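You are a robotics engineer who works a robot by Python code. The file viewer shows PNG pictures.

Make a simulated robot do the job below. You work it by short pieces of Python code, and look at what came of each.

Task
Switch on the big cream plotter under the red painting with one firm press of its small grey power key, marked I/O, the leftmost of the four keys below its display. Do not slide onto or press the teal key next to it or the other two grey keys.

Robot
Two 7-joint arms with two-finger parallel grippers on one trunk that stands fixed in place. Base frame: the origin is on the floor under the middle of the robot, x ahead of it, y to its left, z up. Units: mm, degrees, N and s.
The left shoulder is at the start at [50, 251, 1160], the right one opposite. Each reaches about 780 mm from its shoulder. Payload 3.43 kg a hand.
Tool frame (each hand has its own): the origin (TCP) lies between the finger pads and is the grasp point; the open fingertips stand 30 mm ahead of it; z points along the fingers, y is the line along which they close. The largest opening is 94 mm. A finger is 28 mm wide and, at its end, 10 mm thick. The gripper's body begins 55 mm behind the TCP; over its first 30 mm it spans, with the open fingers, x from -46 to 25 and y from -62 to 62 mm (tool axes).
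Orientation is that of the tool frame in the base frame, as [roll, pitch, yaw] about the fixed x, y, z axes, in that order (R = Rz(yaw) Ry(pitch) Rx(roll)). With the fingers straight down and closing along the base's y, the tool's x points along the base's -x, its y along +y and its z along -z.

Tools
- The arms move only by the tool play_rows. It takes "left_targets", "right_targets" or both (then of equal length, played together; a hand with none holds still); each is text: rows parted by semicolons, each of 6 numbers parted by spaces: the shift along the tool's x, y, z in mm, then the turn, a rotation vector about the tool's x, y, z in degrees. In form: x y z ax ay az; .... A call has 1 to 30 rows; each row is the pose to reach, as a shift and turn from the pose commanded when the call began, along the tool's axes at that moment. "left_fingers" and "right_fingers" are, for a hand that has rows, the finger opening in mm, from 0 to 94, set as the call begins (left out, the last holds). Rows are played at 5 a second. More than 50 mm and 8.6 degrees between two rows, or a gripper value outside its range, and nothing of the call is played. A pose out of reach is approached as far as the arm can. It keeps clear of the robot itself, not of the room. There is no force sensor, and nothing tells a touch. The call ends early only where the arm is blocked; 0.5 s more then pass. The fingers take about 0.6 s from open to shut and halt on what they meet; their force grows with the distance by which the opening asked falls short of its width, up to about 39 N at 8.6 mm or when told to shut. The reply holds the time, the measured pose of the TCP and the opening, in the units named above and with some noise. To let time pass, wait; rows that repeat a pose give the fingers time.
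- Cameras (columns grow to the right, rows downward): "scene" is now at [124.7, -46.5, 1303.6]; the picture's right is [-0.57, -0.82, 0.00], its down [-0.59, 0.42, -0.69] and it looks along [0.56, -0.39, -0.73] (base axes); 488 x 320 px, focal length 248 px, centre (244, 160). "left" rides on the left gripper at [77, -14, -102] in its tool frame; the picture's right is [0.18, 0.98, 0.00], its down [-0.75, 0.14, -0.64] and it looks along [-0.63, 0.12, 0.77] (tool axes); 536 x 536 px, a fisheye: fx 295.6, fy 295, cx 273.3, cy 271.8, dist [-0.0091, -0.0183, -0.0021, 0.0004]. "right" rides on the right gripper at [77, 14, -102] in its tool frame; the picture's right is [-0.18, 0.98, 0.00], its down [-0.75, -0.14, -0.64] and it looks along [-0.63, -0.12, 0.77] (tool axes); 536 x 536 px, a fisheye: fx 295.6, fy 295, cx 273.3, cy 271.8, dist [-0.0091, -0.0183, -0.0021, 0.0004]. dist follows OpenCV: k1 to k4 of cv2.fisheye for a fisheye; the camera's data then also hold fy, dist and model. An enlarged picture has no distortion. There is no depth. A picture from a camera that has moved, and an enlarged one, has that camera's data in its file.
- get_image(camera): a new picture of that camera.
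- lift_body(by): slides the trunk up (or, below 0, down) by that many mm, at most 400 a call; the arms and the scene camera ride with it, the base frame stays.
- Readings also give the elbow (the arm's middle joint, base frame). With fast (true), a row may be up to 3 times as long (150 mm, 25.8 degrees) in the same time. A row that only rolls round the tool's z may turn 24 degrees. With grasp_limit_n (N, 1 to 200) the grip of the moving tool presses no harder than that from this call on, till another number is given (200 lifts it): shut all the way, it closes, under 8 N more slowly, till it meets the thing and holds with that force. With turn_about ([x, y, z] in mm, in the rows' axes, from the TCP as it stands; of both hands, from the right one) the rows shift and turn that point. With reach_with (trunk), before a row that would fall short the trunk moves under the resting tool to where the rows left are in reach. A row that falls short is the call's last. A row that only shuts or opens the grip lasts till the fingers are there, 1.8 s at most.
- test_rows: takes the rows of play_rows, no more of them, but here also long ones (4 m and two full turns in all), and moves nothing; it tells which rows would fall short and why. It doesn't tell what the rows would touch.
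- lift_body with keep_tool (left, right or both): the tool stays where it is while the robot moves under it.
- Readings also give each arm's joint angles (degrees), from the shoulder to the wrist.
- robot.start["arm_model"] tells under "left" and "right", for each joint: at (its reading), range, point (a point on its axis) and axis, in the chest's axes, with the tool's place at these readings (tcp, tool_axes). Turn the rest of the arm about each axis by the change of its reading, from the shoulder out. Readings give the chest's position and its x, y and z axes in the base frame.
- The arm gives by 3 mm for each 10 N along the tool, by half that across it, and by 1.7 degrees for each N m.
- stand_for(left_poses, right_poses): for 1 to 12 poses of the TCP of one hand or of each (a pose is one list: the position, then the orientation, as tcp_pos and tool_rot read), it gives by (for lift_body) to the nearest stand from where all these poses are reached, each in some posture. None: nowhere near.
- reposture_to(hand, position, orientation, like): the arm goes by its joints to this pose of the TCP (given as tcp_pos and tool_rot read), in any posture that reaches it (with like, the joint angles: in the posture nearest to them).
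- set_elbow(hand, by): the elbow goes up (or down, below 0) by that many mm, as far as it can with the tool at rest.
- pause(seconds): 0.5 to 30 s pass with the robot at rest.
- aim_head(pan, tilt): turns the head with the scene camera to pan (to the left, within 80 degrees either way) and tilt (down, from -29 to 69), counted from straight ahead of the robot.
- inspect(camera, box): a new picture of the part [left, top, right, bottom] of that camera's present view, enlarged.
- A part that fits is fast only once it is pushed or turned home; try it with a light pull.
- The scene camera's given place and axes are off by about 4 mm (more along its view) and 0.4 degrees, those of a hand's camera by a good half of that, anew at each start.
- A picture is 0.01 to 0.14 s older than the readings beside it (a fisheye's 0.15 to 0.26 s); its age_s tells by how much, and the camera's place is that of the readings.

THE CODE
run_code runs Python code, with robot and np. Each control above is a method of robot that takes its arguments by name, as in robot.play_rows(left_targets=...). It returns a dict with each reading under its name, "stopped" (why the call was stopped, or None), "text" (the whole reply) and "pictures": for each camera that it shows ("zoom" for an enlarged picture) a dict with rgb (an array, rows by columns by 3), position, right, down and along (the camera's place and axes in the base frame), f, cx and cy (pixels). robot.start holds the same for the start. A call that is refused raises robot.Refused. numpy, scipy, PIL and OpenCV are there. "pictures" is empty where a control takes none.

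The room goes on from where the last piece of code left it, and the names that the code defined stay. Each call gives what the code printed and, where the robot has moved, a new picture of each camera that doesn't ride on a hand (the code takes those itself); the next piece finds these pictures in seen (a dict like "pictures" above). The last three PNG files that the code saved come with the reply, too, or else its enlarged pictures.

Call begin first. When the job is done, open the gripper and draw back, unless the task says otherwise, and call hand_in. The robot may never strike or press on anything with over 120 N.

Request:
begin()

```text
The code runs in /workdir/runs/start0.
clock: 0.0
left_tcp_pos: [335.9, 59.2, 1175.5]
left_tool_rot: [-179.9, 0.1, 180.0]
left_gripper_width: 94.3
left_joint angles: [131.6, 20.8, -96.6, 101.5, -50.4, 91.1, -101.2]
left_elbow: [266.2, 336.2, 1345.6]
right_tcp_pos: [457.7, -357.4, 1175.5]
right_tool_rot: [-180.0, 0.1, 180.0]
right_gripper_width: 94.0
right_joint angles: [113.8, 53.1, -85.4, 81.8, 101.7, -115.2, 31.9]
right_elbow: [228.0, -478.5, 1238.3]
trunk travel left (down, up): [-375.0, 57.0]
chest position: [0.3, -0.0, 1159.5]
chest axes: [[1.0, -0.0002, 0.0], [0.0002, 1.0, 0.0], [0.0, 0.0, 1.0]]
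head pan, tilt: [-35.0, 46.5]
at 0 s; pictures: scene
```

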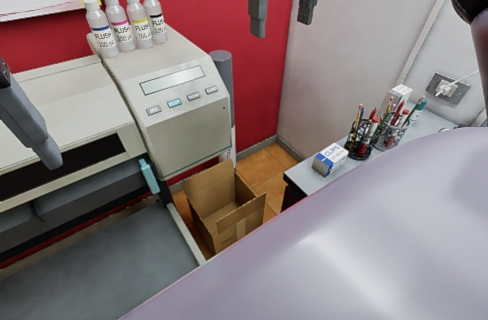

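```python
import numpy as np
from PIL import Image
print(robot.start.keys())
print(robot.start['arm_model'])
p=robot.start['pictures']['scene']
print({k:v for k,v in p.items() if k!='rgb'})
r=robot.inspect(camera='scene',box=[125,55,235,130])
z=r['pictures']['zoom'];print({k:v for k,v in z.items() if k!='rgb'}, z['rgb'].shape)
Image.fromarray(z['rgb']).save('z0.png'); z0=z
for c in ['left','right']:
    r=robot.get_image(camera=c)
    q=r['pictures'][c];print({k:v for k,v in q.items() if k!='rgb'})
    Image.fromarray(q['rgb']).save(c+'.png')
```

```text
dict_keys(['stopped', 'text', 'clock', 'left_tcp_pos', 'left_tool_rot', 'left_gripper_width', 'left_joint angles', 'left_elbow', 'right_tcp_pos', 'right_tool_rot', 'right_gripper_width', 'right_joint angles', 'right_elbow', 'trunk travel left (down, up)', 'chest position', 'chest axes', 'head pan, tilt', 'pictures', 'arm_model'])
{'left': {'at': [131.56, 20.79, -96.64, 101.47, -50.45, 91.12, -101.16], 'range': [[-66.0, 170.0], [-23.0, 147.0], [-147.0, 147.0], [2.0, 144.0], [-164.0, 164.0], [-115.0, 115.0], [-172.0, 172.0]], 'point': [[50.0, 186.7, 0.0], [50.0, 251.1, 0.0], [112.5, 282.8, 55.4], [265.0, 338.2, 187.5], [298.0, 251.1, 202.2], [336.1, 59.0, 206.3], [336.2, 59.0, 151.3]], 'axis': [[0.0, -1.0, 0.0], [-0.6634, 0.0, 0.7482], [-0.6995, -0.3549, -0.6202], [0.6283, 0.1081, -0.7704], [-0.1946, 0.9807, -0.0211], [0.9809, 0.1947, 0.0007], [-0.001, 0.0013, 1.0]], 'slides': [False, False, False, False, False, False, False], 'tcp': [336.3, 58.8, 16.3], 'tool_axes': [[-1.0, -0.0011, -0.001], [-0.0011, 1.0, -0.0013], [0.001, -0.0013, -1.0]]}, 'right': {'at': [113.77, 53.11, -85.38, 81.85, 101.69, -115.17, 31.94], 'range': [[-66.0, 170.0], [-23.0, 147.0], [-147.0, 147.0], [2.0, 144.0], [-164.0, 164.0], [-115.0, 115.0], [-172.0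, 172.0]], 'point': [[50.0, -186.7, 0.0], [50.0, -251.1, 0.0], [99.0, -322.5, 21.6], [227.4, -477.2, 79.9], [307.1, -450.6, 122.7], [457.5, -356.8, 206.0], [457.5, -356.8, 151.0]], 'axis': [[0.0, -1.0, 0.0], [0.403, 0.0, -0.9152], [0.5493, -0.7998, 0.2419], [-0.4606, -0.0483, 0.8863], [0.7681, 0.4788, 0.4253], [0.529, -0.8486, 0.0], [0.0001, 0.0, -1.0]], 'slides': [False, False, False, False, False, False, False], 'tcp': [457.5, -356.8, 16.0], 'tool_axes': [[-1.0, 0.0, -0.0001], [0.0, 1.0, 0.0], [0.0001, 0.0, -1.0]]}}
{'position': array([ 124.7,  -46.5, 1303.6]), 'right': array([-0.5736, -0.8191,  0.    ]), 'down': array([-0.5941,  0.416 , -0.6885]), 'along': array([ 0.5639, -0.3949, -0.7253]), 'f': 247.5, 'cx': 244.0, 'cy': 160.0, 'age_s': 0.023}
{'position': array([ 124.7,  -46.5, 1303.6]), 'right': array([-0.5736, -0.8191,  0.    ]), 'down': array([-0.5941,  0.416 , -0.6885]), 'along': array([ 0.5639, -0.3949, -0.7253]), 'f': 1056.0, 'cx': 517.1, 'cy': 448.0, 'age_s': 0.023} (320, 488, 3)
{'position': array([ 258.7,   42.6, 1278.9]), 'right': array([-0.1852,  0.9827, -0.0015]), 'down': array([0.7532, 0.1429, 0.642 ]), 'along': array([ 0.6312,  0.1177, -0.7666]), 'f': 295.6, 'cx': 273.3, 'cy': 271.8, 'fy': 295.0, 'dist': array([-0.0091, -0.0183, -0.0021,  0.0004]), 'model': 'fisheye', 'age_s': 0.17}
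{'position': array([ 381.2, -340.7, 1276.9]), 'right': array([ 0.1839,  0.983 , -0.001 ]), 'down': array([ 0.7526, -0.1402,  0.6433]), 'along': array([ 0.6323, -0.119 , -0.7656]), 'f': 295.6, 'cx': 273.3, 'cy': 271.8, 'fy': 295.0, 'dist': array([-0.0091, -0.0183, -0.0021,  0.0004]), 'model': 'fisheye', 'age_s': 0.241}
at 0 s; pictures: z0.png, left.png, right.png
```

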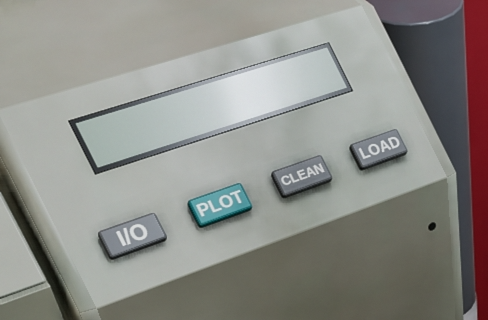

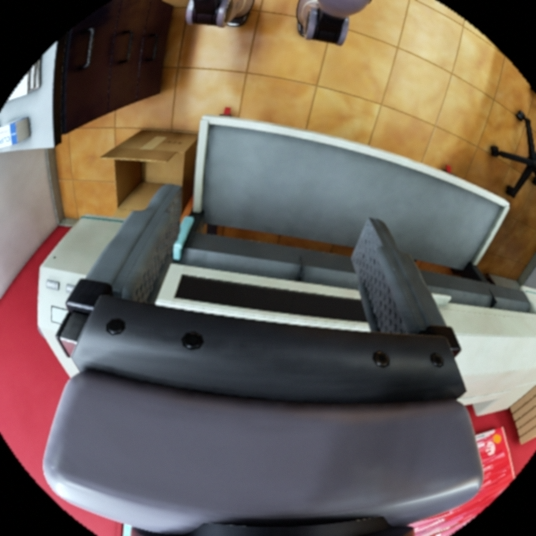

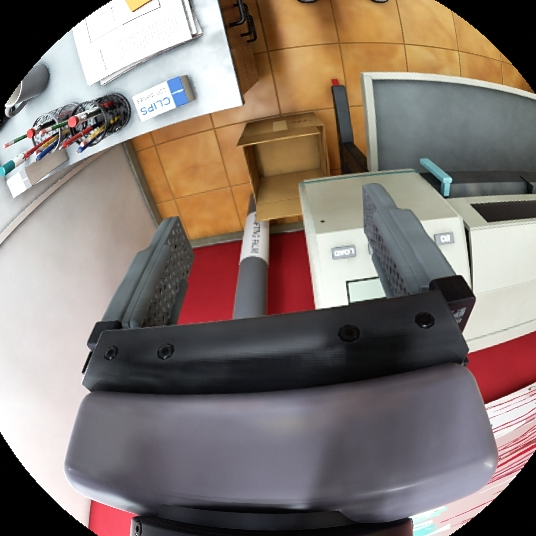

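```python
import cv2
from scipy.spatial.transform import Rotation as Rot
def ray(p,u,v):
    if p.get('model')=='fisheye':
        K=np.array([[p['f'],0,p['cx']],[0,p['fy'],p['cy']],[0,0,1.]])
        x,y=cv2.fisheye.undistortPoints(np.array([[[u,v]]],float),K,np.array(p['dist'],float))[0,0]
    else:
        x=(u-p['cx'])/p['f'];y=(v-p['cy'])/p['f']
    d=x*np.array(p['right'])+y*np.array(p['down'])+np.array(p['along'])
    return np.array(p['position'],float),d/np.linalg.norm(d)
def tri(rays):
    A=np.zeros((3,3));b=np.zeros(3)
    for o,d in rays:
        M=np.eye(3)-np.outer(d,d);A+=M;b+=M@o
    X=np.linalg.solve(A,b)
    return X,[round(float(np.linalg.norm(np.cross(X-o,d))),1) for o,d in rays]
def proj(p,X):
    d=np.array(X,float)-p['position'];c=np.array([d@p['right'],d@p['down'],d@p['along']])
    if p.get('model')=='fisheye':
        K=np.array([[p['f'],0,p['cx']],[0,p['fy'],p['cy']],[0,0,1.]])
        return cv2.fisheye.projectPoints(c.reshape(1,1,3),np.zeros(3),np.zeros(3),K,np.array(p['dist'],float))[0].ravel()
    return np.array([p['cx']+p['f']*c[0]/c[2],p['cy']+p['f']*c[1]/c[2]])
R0=q
print(tri([ray(z0,132,236),ray(R0,444,239)]))
print(tri([ray(z0,379,148),ray(R0,344,252)]))
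r=robot.inspect(camera='right',box=[290,160,490,360]);z1=r['pictures']['zoom']
print({k:v for k,v in z1.items() if k!='rgb'})
Image.fromarray(z1['rgb']).save('z1.png')
r=robot.inspect(camera='left',box=[20,210,140,330]);z2=r['pictures']['zoom']
Image.fromarray(z2['rgb']).save('z2.png')
```

```text
(array([ 614.9958135 , -146.41924497,  978.70749402]), [2.2, 2.2])
(array([ 610.06005037, -292.08807557,  983.34727052]), [2.0, 2.0])
{'position': array([ 381.2, -340.7, 1276.9]), 'right': array([ 0.1839,  0.983 , -0.001 ]), 'down': array([ 0.7526, -0.1402,  0.6433]), 'along': array([ 0.6323, -0.119 , -0.7656]), 'f': 575.0, 'cx': -32.9, 'cy': 302.4, 'age_s': 0.241}
at 0 s; pictures: z1.png, z2.png
```

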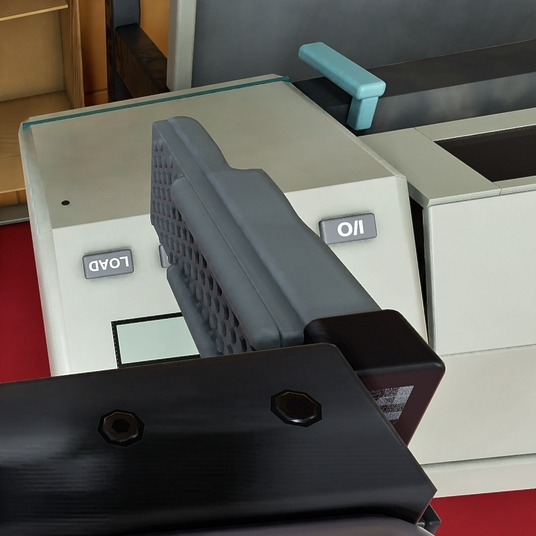

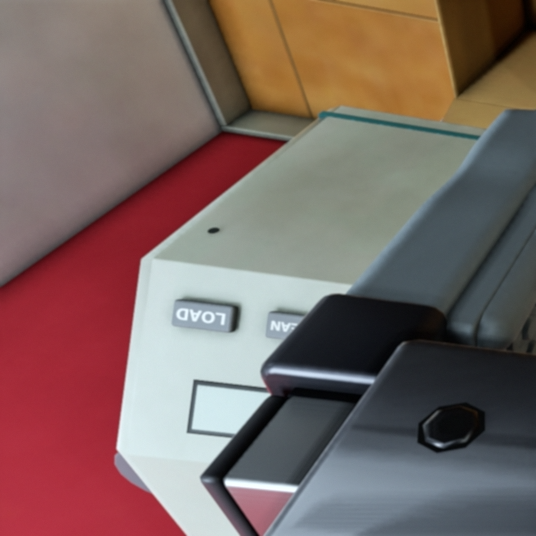

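```python
r=robot.aim_head(pan=0,tilt=20)
print(r['text'])
a=robot.get_image(camera='scene')['pictures']['scene'];Image.fromarray(a['rgb']).resize((976,640),Image.LANCZOS).save('s1.png')
r=robot.aim_head(pan=40,tilt=25)
a=robot.get_image(camera='scene')['pictures']['scene'];Image.fromarray(a['rgb']).resize((976,640),Image.LANCZOS).save('s2.png')
r=robot.aim_head(pan=-20,tilt=40)
a=robot.get_image(camera='scene')['pictures']['scene'];Image.fromarray(a['rgb']).resize((976,640),Image.LANCZOS).save('s3.png')
```

```text
clock: 1.4
left_tcp_pos: [335.9, 59.3, 1175.5]
left_tool_rot: [-179.9, 0.1, -179.9]
left_gripper_width: 94.3
left_joint angles: [131.6, 20.8, -96.6, 101.5, -50.5, 91.1, -101.2]
left_elbow: [266.2, 336.2, 1345.6]
right_tcp_pos: [457.7, -357.3, 1175.5]
right_tool_rot: [-180.0, 0.1, 180.0]
right_gripper_width: 94.0
right_joint angles: [113.8, 53.1, -85.4, 81.8, 101.7, -115.2, 31.9]
right_elbow: [228.0, -478.5, 1238.3]
trunk travel left (down, up): [-375.0, 57.0]
chest position: [0.3, -0.0, 1159.5]
chest axes: [[1.0, 0.0, 0.0], [0.0, 1.0, 0.0], [0.0, 0.0, 1.0]]
head pan, tilt: [0.0, 20.1]
at 5 s; pictures: scene, s1.png, s2.png, s3.png
```

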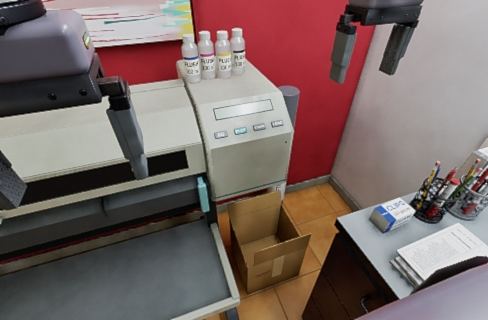

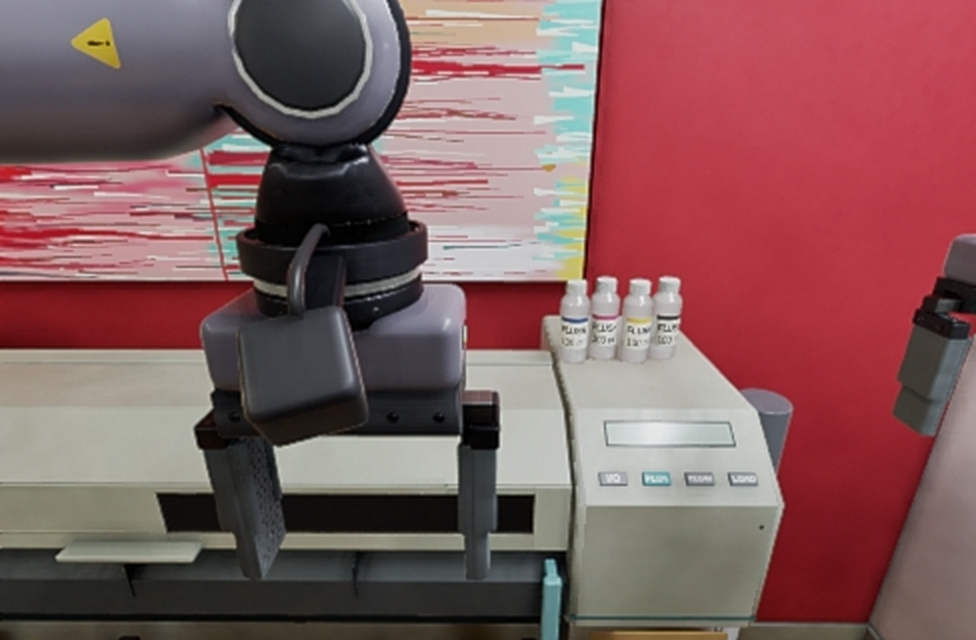

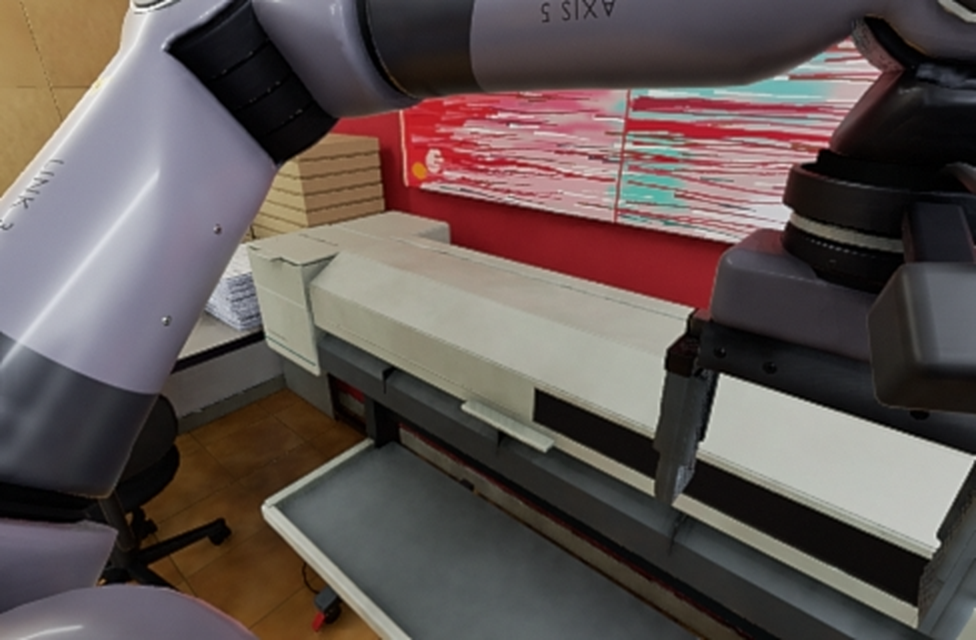

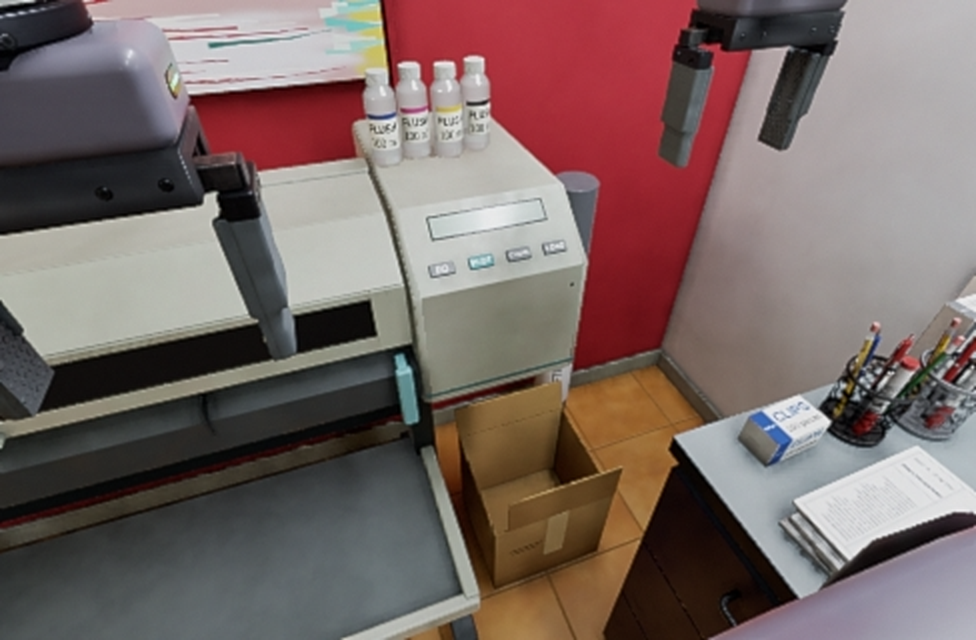

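```python
def pose(r,h='right'):
    return np.array(r[h+'_tcp_pos'],float),Rot.from_euler('xyz',r[h+'_tool_rot'],degrees=True).as_matrix()
cur=pose(r)
def rows_to(P0,R0,P1,R1,step=30,ang=6):
    dp=R0.T@(np.array(P1)-P0); rv=Rot.from_matrix(R0.T@R1).as_rotvec(degrees=True)
    n=int(max(1,np.ceil(np.linalg.norm(dp)/step),np.ceil(np.linalg.norm(rv)/ang)))
    return '; '.join(' '.join('%.2f'%x for x in np.r_[dp,rv]*(i+1)/n) for i in range(n))
def brief(r):
    print({k:r[k] for k in ['clock','stopped','right_tcp_pos','right_tool_rot','right_gripper_width','right_joint angles','right_elbow','chest position']})
sz=robot.inspect(camera='scene',box=[190,80,310,160])['pictures']['zoom'];Image.fromarray(sz['rgb']).resize((976,640),Image.LANCZOS).save('sz.png')
r=robot.play_rows(right_targets='0 0 0 0 0 0; 0 0 0 0 0 0',right_fingers=0);brief(r)
P,R=pose(r)
rows=rows_to(P,R,[470,-260,1165],R)
print(robot.test_rows(right_targets=rows)['text'])
r=robot.play_rows(right_targets=rows);brief(r)
robot.pause(seconds=0.5)
R1=robot.get_image(camera='right')['pictures']['right'];Image.fromarray(R1['rgb']).resize((1072,1072),Image.LANCZOS).save('right.png')
```

```text
{'clock': 6.3, 'stopped': None, 'right_tcp_pos': [457.7, -357.3, 1175.5], 'right_tool_rot': [-180.0, 0.1, 180.0], 'right_gripper_width': 0.0, 'right_joint angles': [113.8, 53.1, -85.4, 81.8, 101.7, -115.2, 31.9], 'right_elbow': [228.0, -478.5, 1238.3], 'chest position': [0.3, -0.0, 1159.5]}
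every row is in reach
{'clock': 7.7, 'stopped': None, 'right_tcp_pos': [469.4, -258.6, 1165.4], 'right_tool_rot': [-180.0, 0.1, 180.0], 'right_gripper_width': 0.0, 'right_joint angles': [119.4, 41.9, -96.8, 83.7, 110.5, -105.2, 43.3], 'right_elbow': [257.4, -435.5, 1272.3], 'chest position': [-0.2, 0.9, 1160.1]}
at 8 s; pictures: scene, sz.png, right.png
```

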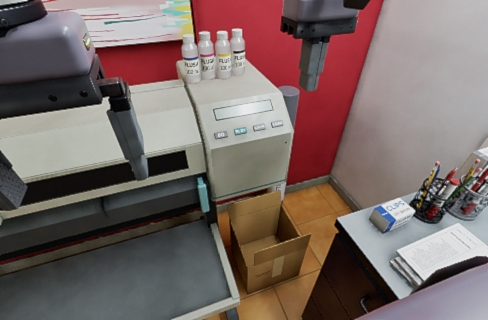

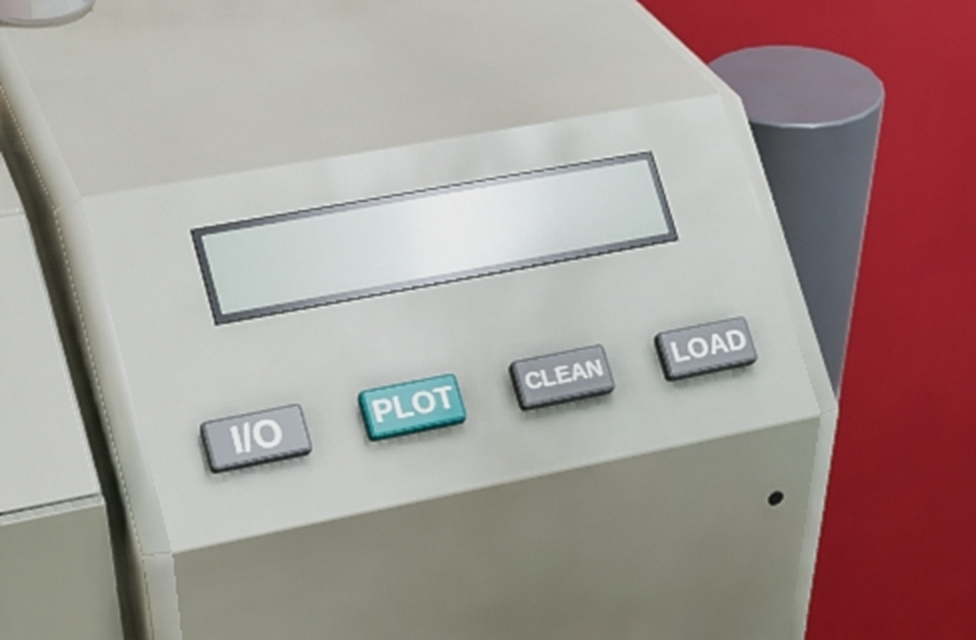

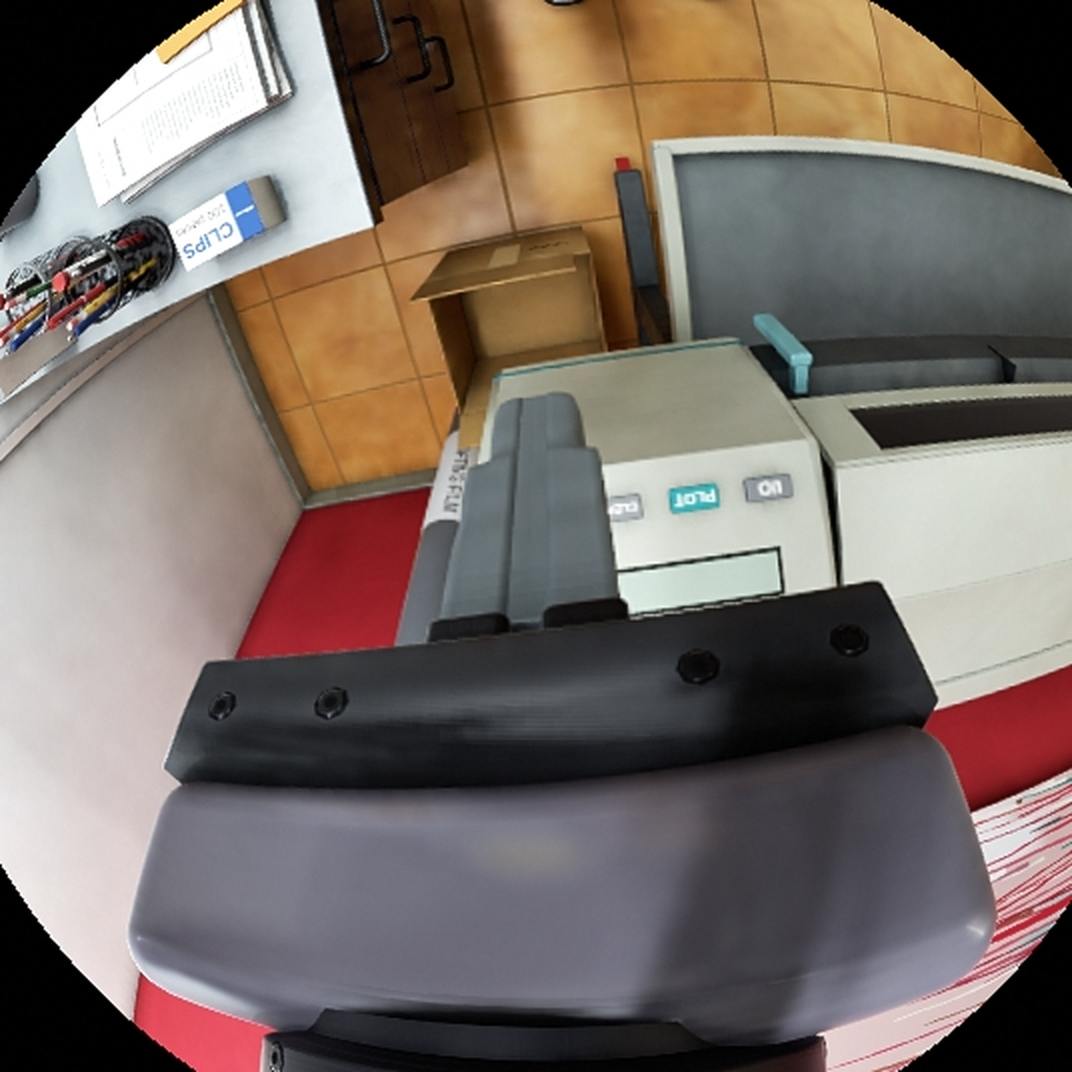

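```python
z3=robot.inspect(camera='right',box=[300,195,430,325])['pictures']['zoom'];Image.fromarray(z3['rgb']).resize((1072,1072),Image.LANCZOS).save('z3.png')
print({k:v for k,v in z3.items() if k!='rgb'})
print({k:v for k,v in sz.items() if k!='rgb'})
```

```text
{'position': array([ 393.3, -245.1, 1266.6]), 'right': array([ 1.843e-01,  9.829e-01, -4.000e-04]), 'down': array([ 0.7536, -0.1411,  0.642 ]), 'along': array([ 0.6309, -0.1186, -0.7667]), 'f': 1040.0, 'cx': -94.4, 'cy': 317.0, 'age_s': 0.245}
{'position': array([ 139.2,  -29.3, 1313.1]), 'right': array([-0.3406, -0.9402,  0.    ]), 'down': array([-0.6042,  0.2189, -0.7662]), 'along': array([ 0.7204, -0.2609, -0.6426]), 'f': 990.0, 'cx': 220.0, 'cy': 320.0, 'age_s': 0.018}
at 8 s; pictures: z3.png
```

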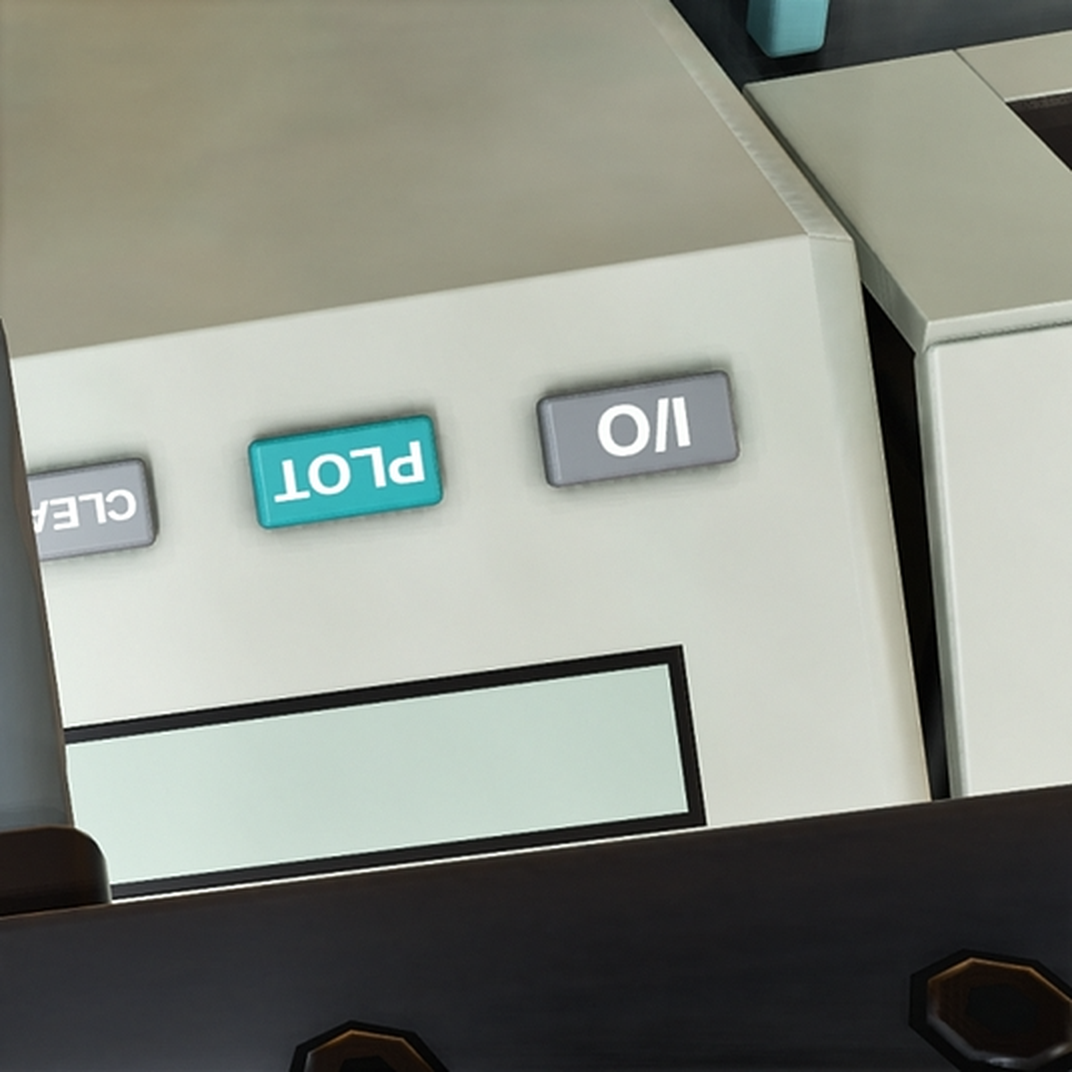

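```python
def r2(p,u,v): return ray(p,u/2,v/2)
pts={'IO':((257,436),(644,427)),'PLOT':((413,405),(350,471)),'dBL':((216,325),(682,645)),'dTL':((191,229),(706,825)),'pBL':((173,553),(807,236))}
X={}
for k,(a,b) in pts.items():
    X[k],e=tri([r2(sz,*a),r2(z3,*b)]);print(k,X[k].round(1),e)
print('IO hand-hand',tri([ray(z1,349,228),r2(z3,644,427)]))
print('IO z0-z1',tri([ray(z1,349,228),ray(z0,132,235)]))
print('LOAD',tri([ray(z1,107,264),r2(sz,708,346),ray(z2,201,316)]))
print('LOAD L-R',tri([ray(z1,107,264),ray(z2,201,316)]))
print('dBR',tri([ray(z1,111,321),r2(sz,678,239),ray(z2,193,380)]))
print('dot',tri([ray(z1,66,203),r2(sz,776,498),ray(z2,213,230)]))
d=X['dTL']-X['pBL'];print(d,np.degrees(np.arctan2(d[2],d[0])))
d=X['dTL']-X['dBL'];print(d,np.degrees(np.arctan2(d[2],d[0])))
```

```text
IO [ 610.  -144.8  984.4] [2.7, 2.7]
PLOT [ 608.9 -192.8  985.5] [2.5, 2.5]
dBL [ 641.5 -142.4 1004.2] [3.0, 3.0]
dTL [ 665.3 -142.5 1023.5] [3.3, 3.3]
pBL [ 592.6 -113.3  962.1] [2.7, 2.7]
IO hand-hand (array([ 616.90338691, -142.55361263,  971.88428585]), [0.2, 0.2])
IO z0-z1 (array([ 612.82522208, -146.1732831 ,  980.62179052]), [2.2, 2.2])
LOAD (array([ 613.02840858, -292.02502918,  979.62950526]), [1.5, 4.5, 3.4])
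LOAD L-R (array([ 613.40963054, -292.77591818,  975.93080109]), [0.8, 0.8])
dBR (array([ 644.05316804, -294.15900445, 1000.72335483]), [2.0, 4.7, 3.1])
dot (array([ 592.38234661, -310.70157392,  930.30141323]), [0.6, 4.3, 4.2])
[ 72.74323811 -29.2841779   61.32529296] 40.1321517749938
[23.7881465  -0.1371244  19.28666277] 39.0340253757895
at 8 s; pictures: none, as the robot has not moved
```

```python
s=np.radians(40)
zt=np.array([np.sin(s),0,-np.cos(s)]);yt=np.array([0,1.,0]);xt=np.cross(yt,zt)
Rp=np.c_[xt,yt,zt];print(Rp)
key=np.array([614,-144,976.])
P,R=pose(robot.pause(seconds=0.5))
tgt=key-zt*130+np.array([0,-45,0])
rows=rows_to(P,R,tgt,Rp,step=20,ang=5)
t=robot.test_rows(right_targets=rows)['text'];print(t)
eul=Rot.from_matrix(Rp).as_euler('xyz',degrees=True)
print(robot.stand_for(right_poses=[list(key-zt*20)+list(eul),list(key-zt*130)+list(eul)])['text'])
if 'every row is in reach' in t:
    r=robot.play_rows(right_targets=rows);brief(r)
    r=robot.pause(seconds=0.5)
    R2=robot.get_image(camera='right')['pictures']['right'];Image.fromarray(R2['rgb']).resize((1072,1072),Image.LANCZOS).save('right.png')
```

```text
[[-0.76604444  0.          0.64278761]
 [ 0.          1.          0.        ]
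 [-0.64278761  0.         -0.76604444]]
every row is in reach
by: 0.0
{'clock': 10.7, 'stopped': None, 'right_tcp_pos': [530.8, -189.9, 1074.3], 'right_tool_rot': [179.8, 40.1, 179.7], 'right_gripper_width': 0.0, 'right_joint angles': [110.6, 43.2, -103.4, 109.9, 66.3, -70.7, 72.8], 'right_elbow': [268.2, -442.5, 1235.7], 'chest position': [0.2, -0.3, 1158.5]}
at 11 s; pictures: scene, right.png
```

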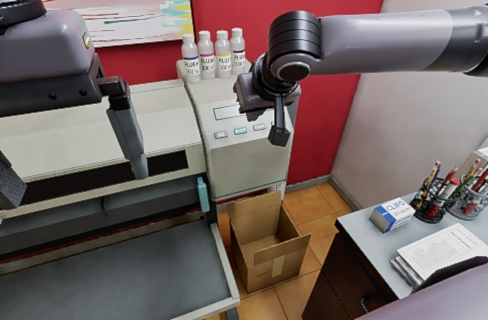

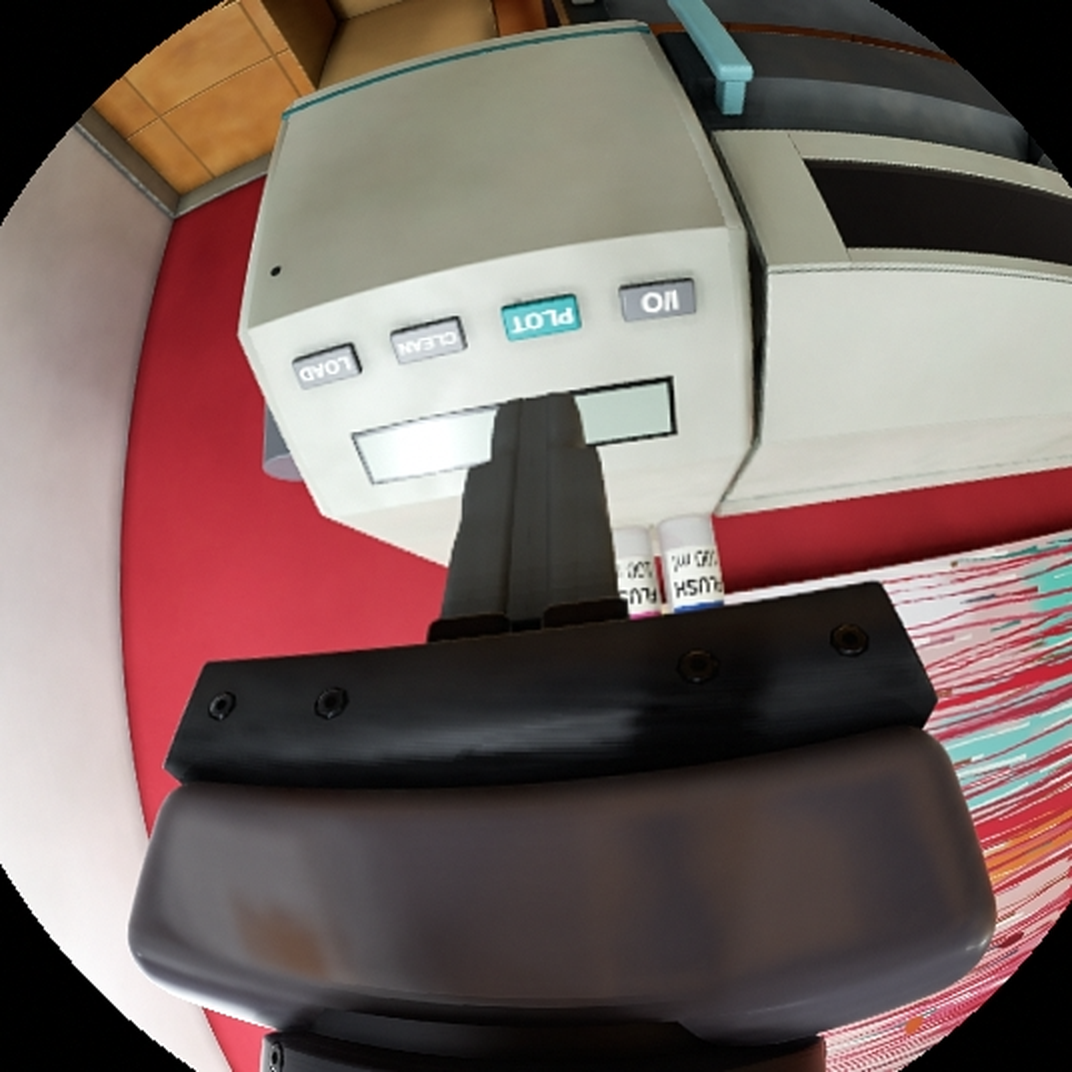

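```python
def zoom_at(X,half=50,name=None,cam='right'):
    p=robot.get_image(camera=cam)['pictures'][cam]
    u,v=proj(p,X)
    z=robot.inspect(camera=cam,box=[int(u-half),int(v-half),int(u+half),int(v+half)])['pictures']['zoom']
    if name: Image.fromarray(z['rgb']).resize((z['rgb'].shape[1]*2,z['rgb'].shape[0]*2),Image.LANCZOS).save(name)
    return z
mid=np.array([625,-160,985.])
za=zoom_at(mid,65,'za.png')
P,R=pose(r)
r=robot.play_rows(right_targets=rows_to(P,R,key-zt*90+np.array([0,25,0]),Rp,step=15));brief(r)
r=robot.pause(seconds=0.6);brief(r)
zb=zoom_at(mid,80,'zb.png')
```

```text
{'clock': 12.7, 'stopped': None, 'right_tcp_pos': [556.3, -119.1, 1043.9], 'right_tool_rot': [180.0, 39.8, -179.8], 'right_gripper_width': 0.0, 'right_joint angles': [105.4, 28.8, -103.9, 99.9, 62.9, -69.7, 78.5], 'right_elbow': [312.5, -378.2, 1223.3], 'chest position': [0.7, 0.2, 1159.6]}
{'clock': 13.3, 'stopped': None, 'right_tcp_pos': [556.0, -119.4, 1044.1], 'right_tool_rot': [180.0, 40.0, -179.8], 'right_gripper_width': 0.0, 'right_joint angles': [105.4, 28.9, -103.9, 100.0, 62.9, -69.6, 78.5], 'right_elbow': [312.1, -379.1, 1225.9], 'chest position': [0.6, -0.0, 1159.7]}
at 13 s; pictures: scene, za.png, zb.png
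```

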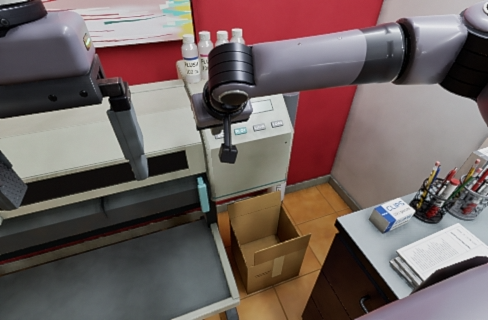

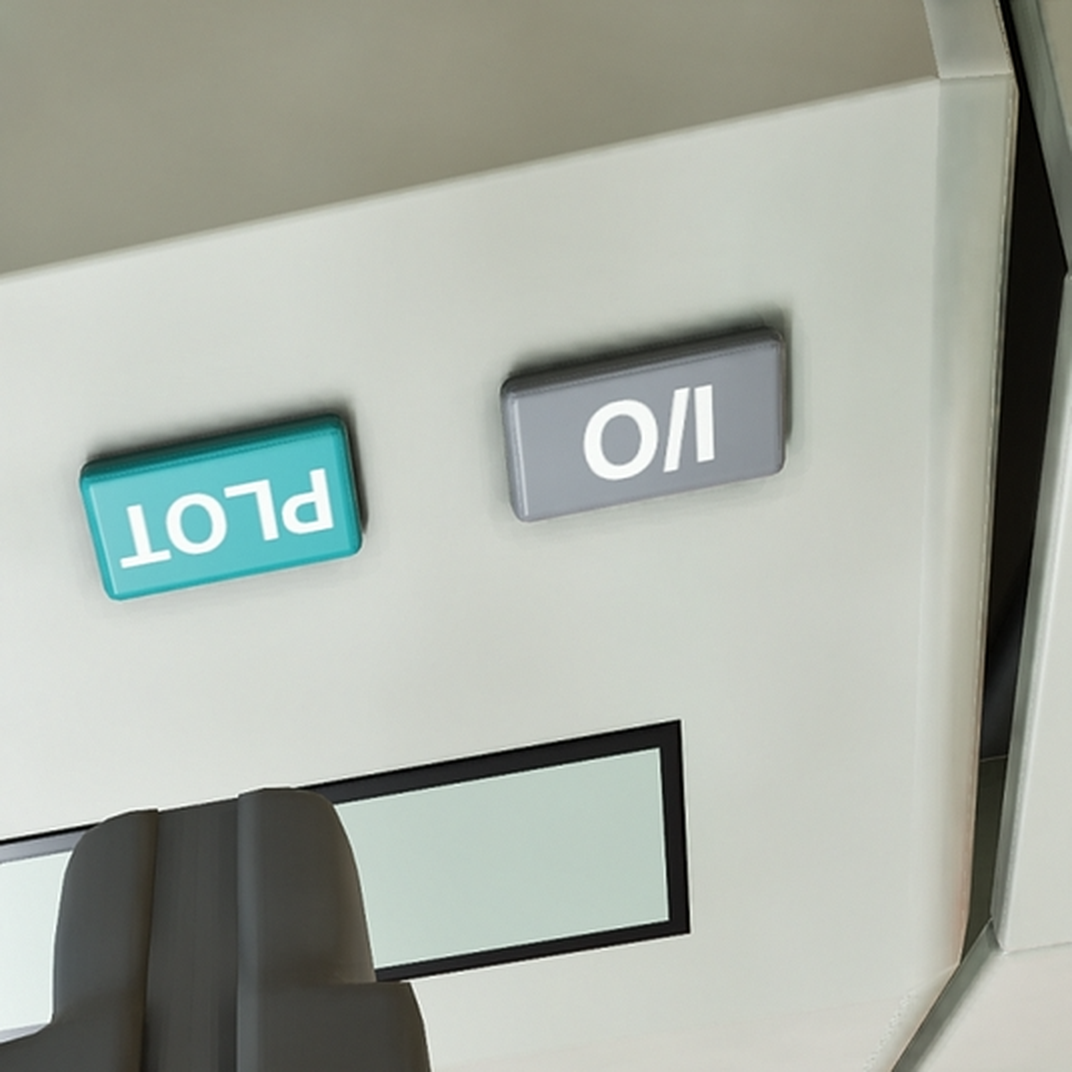

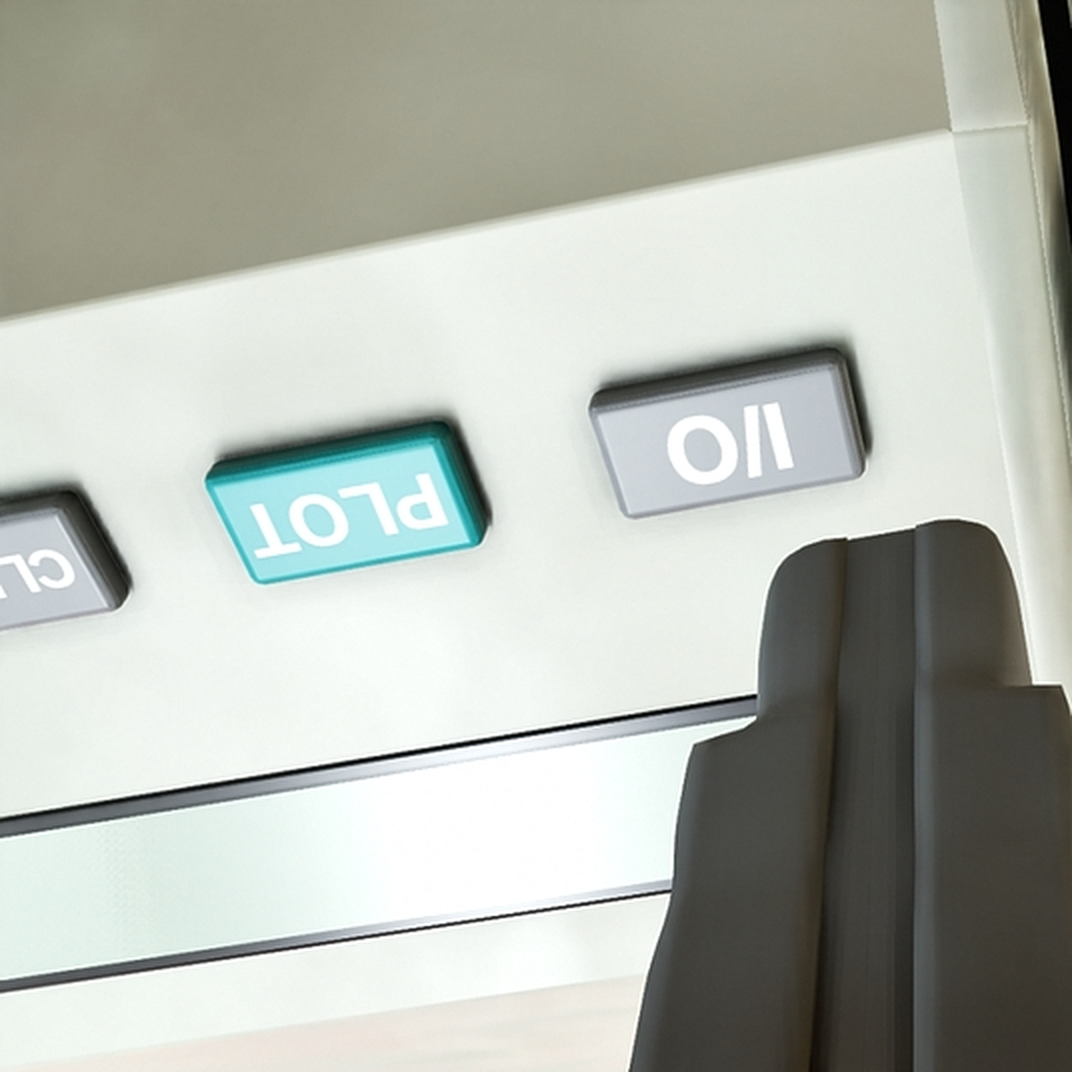

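```python
obs={'O':[(z3,623,430),(za,620,439),(zb,702,450),(z1,688,458)],
'key':[(z3,644,427),(za,648,432),(zb,730,443),(z1,699,456)],
'PO':[(z3,328,475),(za,197,524),(zb,335,519)],
'pBL':[(z3,807,236),(za,938,77),(zb,951,130)],
'dBL':[(z3,682,645),(za,680,720)],'dTL':[(z3,706,825),(za,689,932)]}
for k,o in obs.items():
    X[k],e=tri([r2(*a) for a in o]);print(k,X[k].round(1),e, 'panel frame',(Rp.T@(X[k]-key)).round(1))
    if len(o)>2: print('   a-b',tri([r2(*a) for a in o[1:3]]))
P,R=pose(r)
im=np.array(Image.open('zb.png')).copy()
for x in(-14,0,14):
  for y in (-10,0,10):
    u,v=proj(zb,P+R@np.array([x,y,30]))*2; cv2.circle(im,(int(u),int(v)),5,(255,0,0),-1)
Image.fromarray(im).save('zb2.png')
zl=zoom_at(P+R@np.array([0,0,40]),40,'zl.png','left')
```

```text
O [ 619.  -144.2  969.9] [1.2, 0.4, 0.8, 0.2] panel frame [ 0.1 -0.2  7.9]
   a-b (array([ 620.36196757, -143.83360752,  969.52110804]), [0.1, 0.1])
key [ 619.2 -140.8  969.6] [1.0, 0.4, 0.8, 0.2] panel frame [0.2 3.2 8.3]
   a-b (array([ 621.3014545 , -140.43029117,  968.74963381]), [0.1, 0.1])
PO [ 621.7 -194.   968.2] [1.8, 0.6, 1.5] panel frame [ -0.8 -50.   10.9]
   a-b (array([ 625.4802482 , -194.39042487,  966.77736868]), [0.3, 0.3])
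pBL [ 600.4 -108.1  947.3] [1.1, 0.5, 0.6] panel frame [28.9 35.9 13.2]
   a-b (array([ 601.26181004, -107.53170929,  947.08677728]), [0.0, 0.0])
dBL [ 651.  -138.8  990.6] [0.7, 0.7] panel frame [-37.7   5.2  12.6]
dTL [ 675.6 -139.  1010.5] [0.7, 0.7] panel frame [-69.3   5.   13.2]
at 13 s; pictures: zb2.png, zl.png
```

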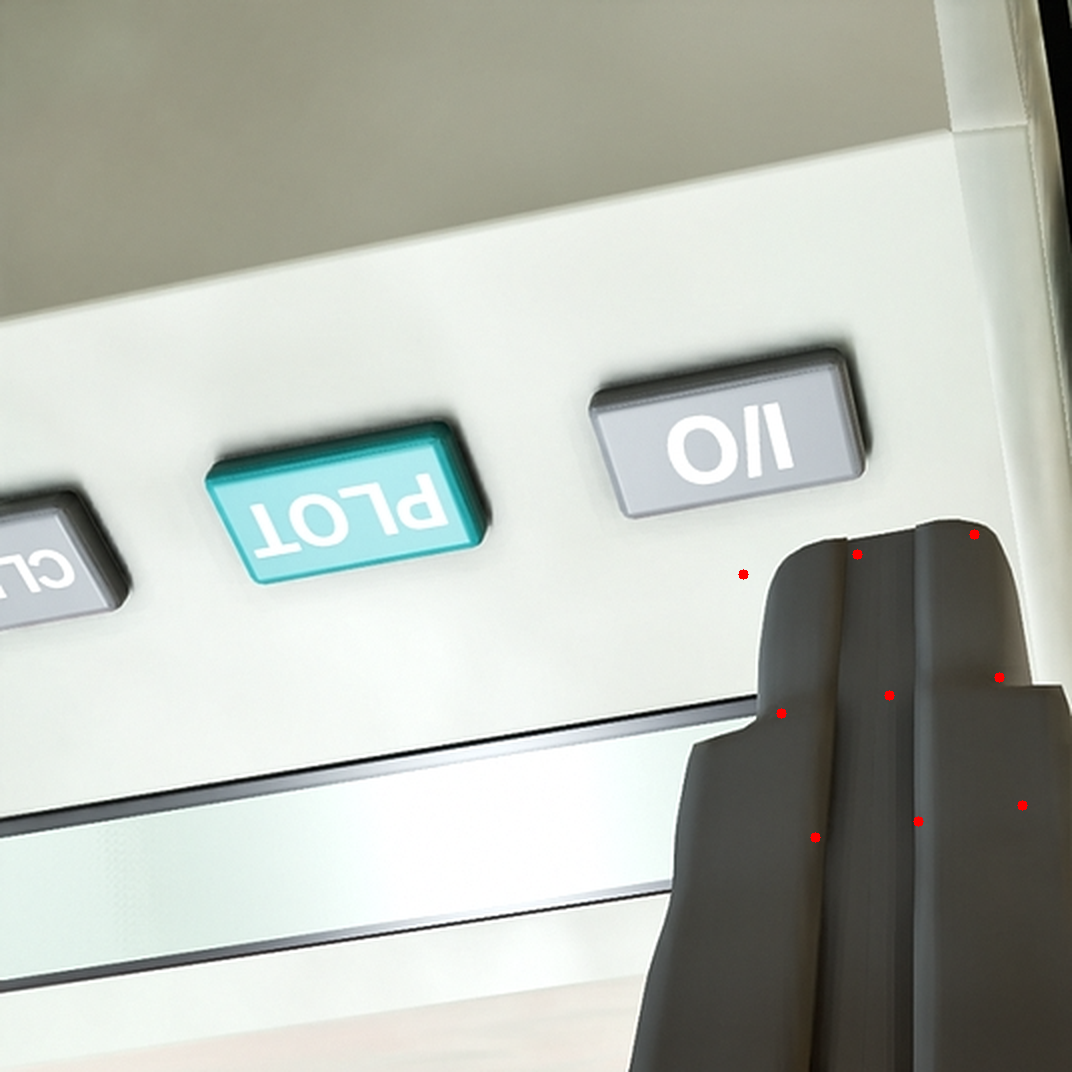

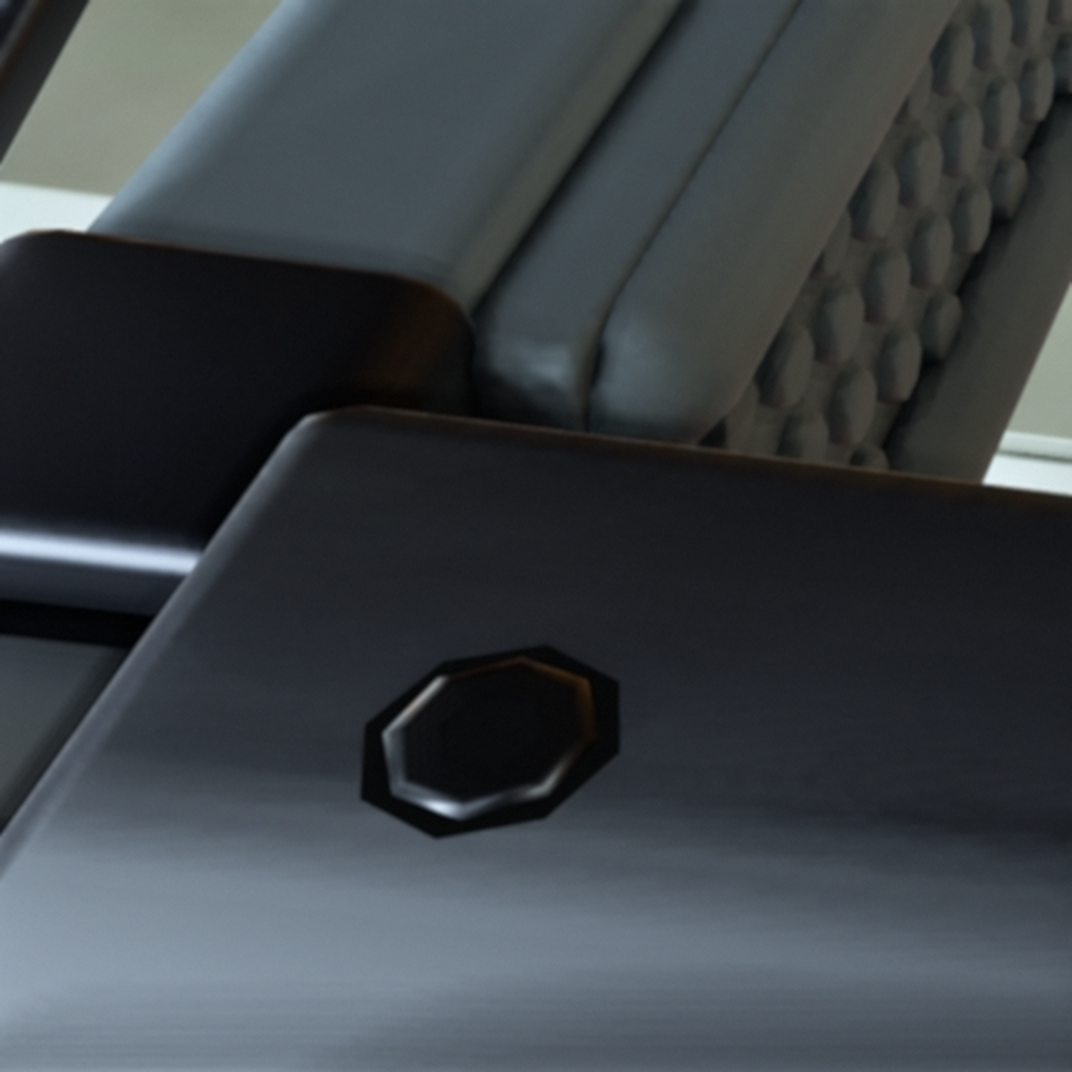

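```python
key=np.array([620.0,-142.0,970.0])
P,R=pose(robot.pause(seconds=0.5))
r=robot.play_rows(right_targets=rows_to(P,R,key-zt*55,Rp,step=10));brief(r)
r=robot.play_rows(left_targets='0 0 0 0 0 0; 0 0 0 0 0 0',left_fingers=0)
r=robot.pause(seconds=0.6);brief(r)
P,R=pose(r);print(Rp.T@(P-key))
zc=zoom_at(key+np.array([0,-10,0]),75,'zc.png')
zl=zoom_at(key,40,'zl.png','left')
```

```text
{'clock': 15.2, 'stopped': None, 'right_tcp_pos': [584.5, -142.1, 1012.8], 'right_tool_rot': [180.0, 40.0, -179.8], 'right_gripper_width': 0.0, 'right_joint angles': [102.6, 29.9, -107.0, 94.4, 61.1, -63.3, 75.0], 'right_elbow': [311.6, -384.0, 1211.2], 'chest position': [0.4, 0.0, 1157.8]}
{'clock': 17.1, 'stopped': None, 'right_tcp_pos': [584.2, -141.7, 1012.9], 'right_tool_rot': [180.0, 40.0, -179.8], 'right_gripper_width': 0.0, 'right_joint angles': [102.6, 29.9, -107.0, 94.5, 61.1, -63.4, 75.1], 'right_elbow': [311.6, -384.0, 1211.2], 'chest position': [0.4, 0.0, 1157.8]}
[ -0.15119739   0.3        -55.87510304]
at 17 s; pictures: scene, zc.png, zl.png
```

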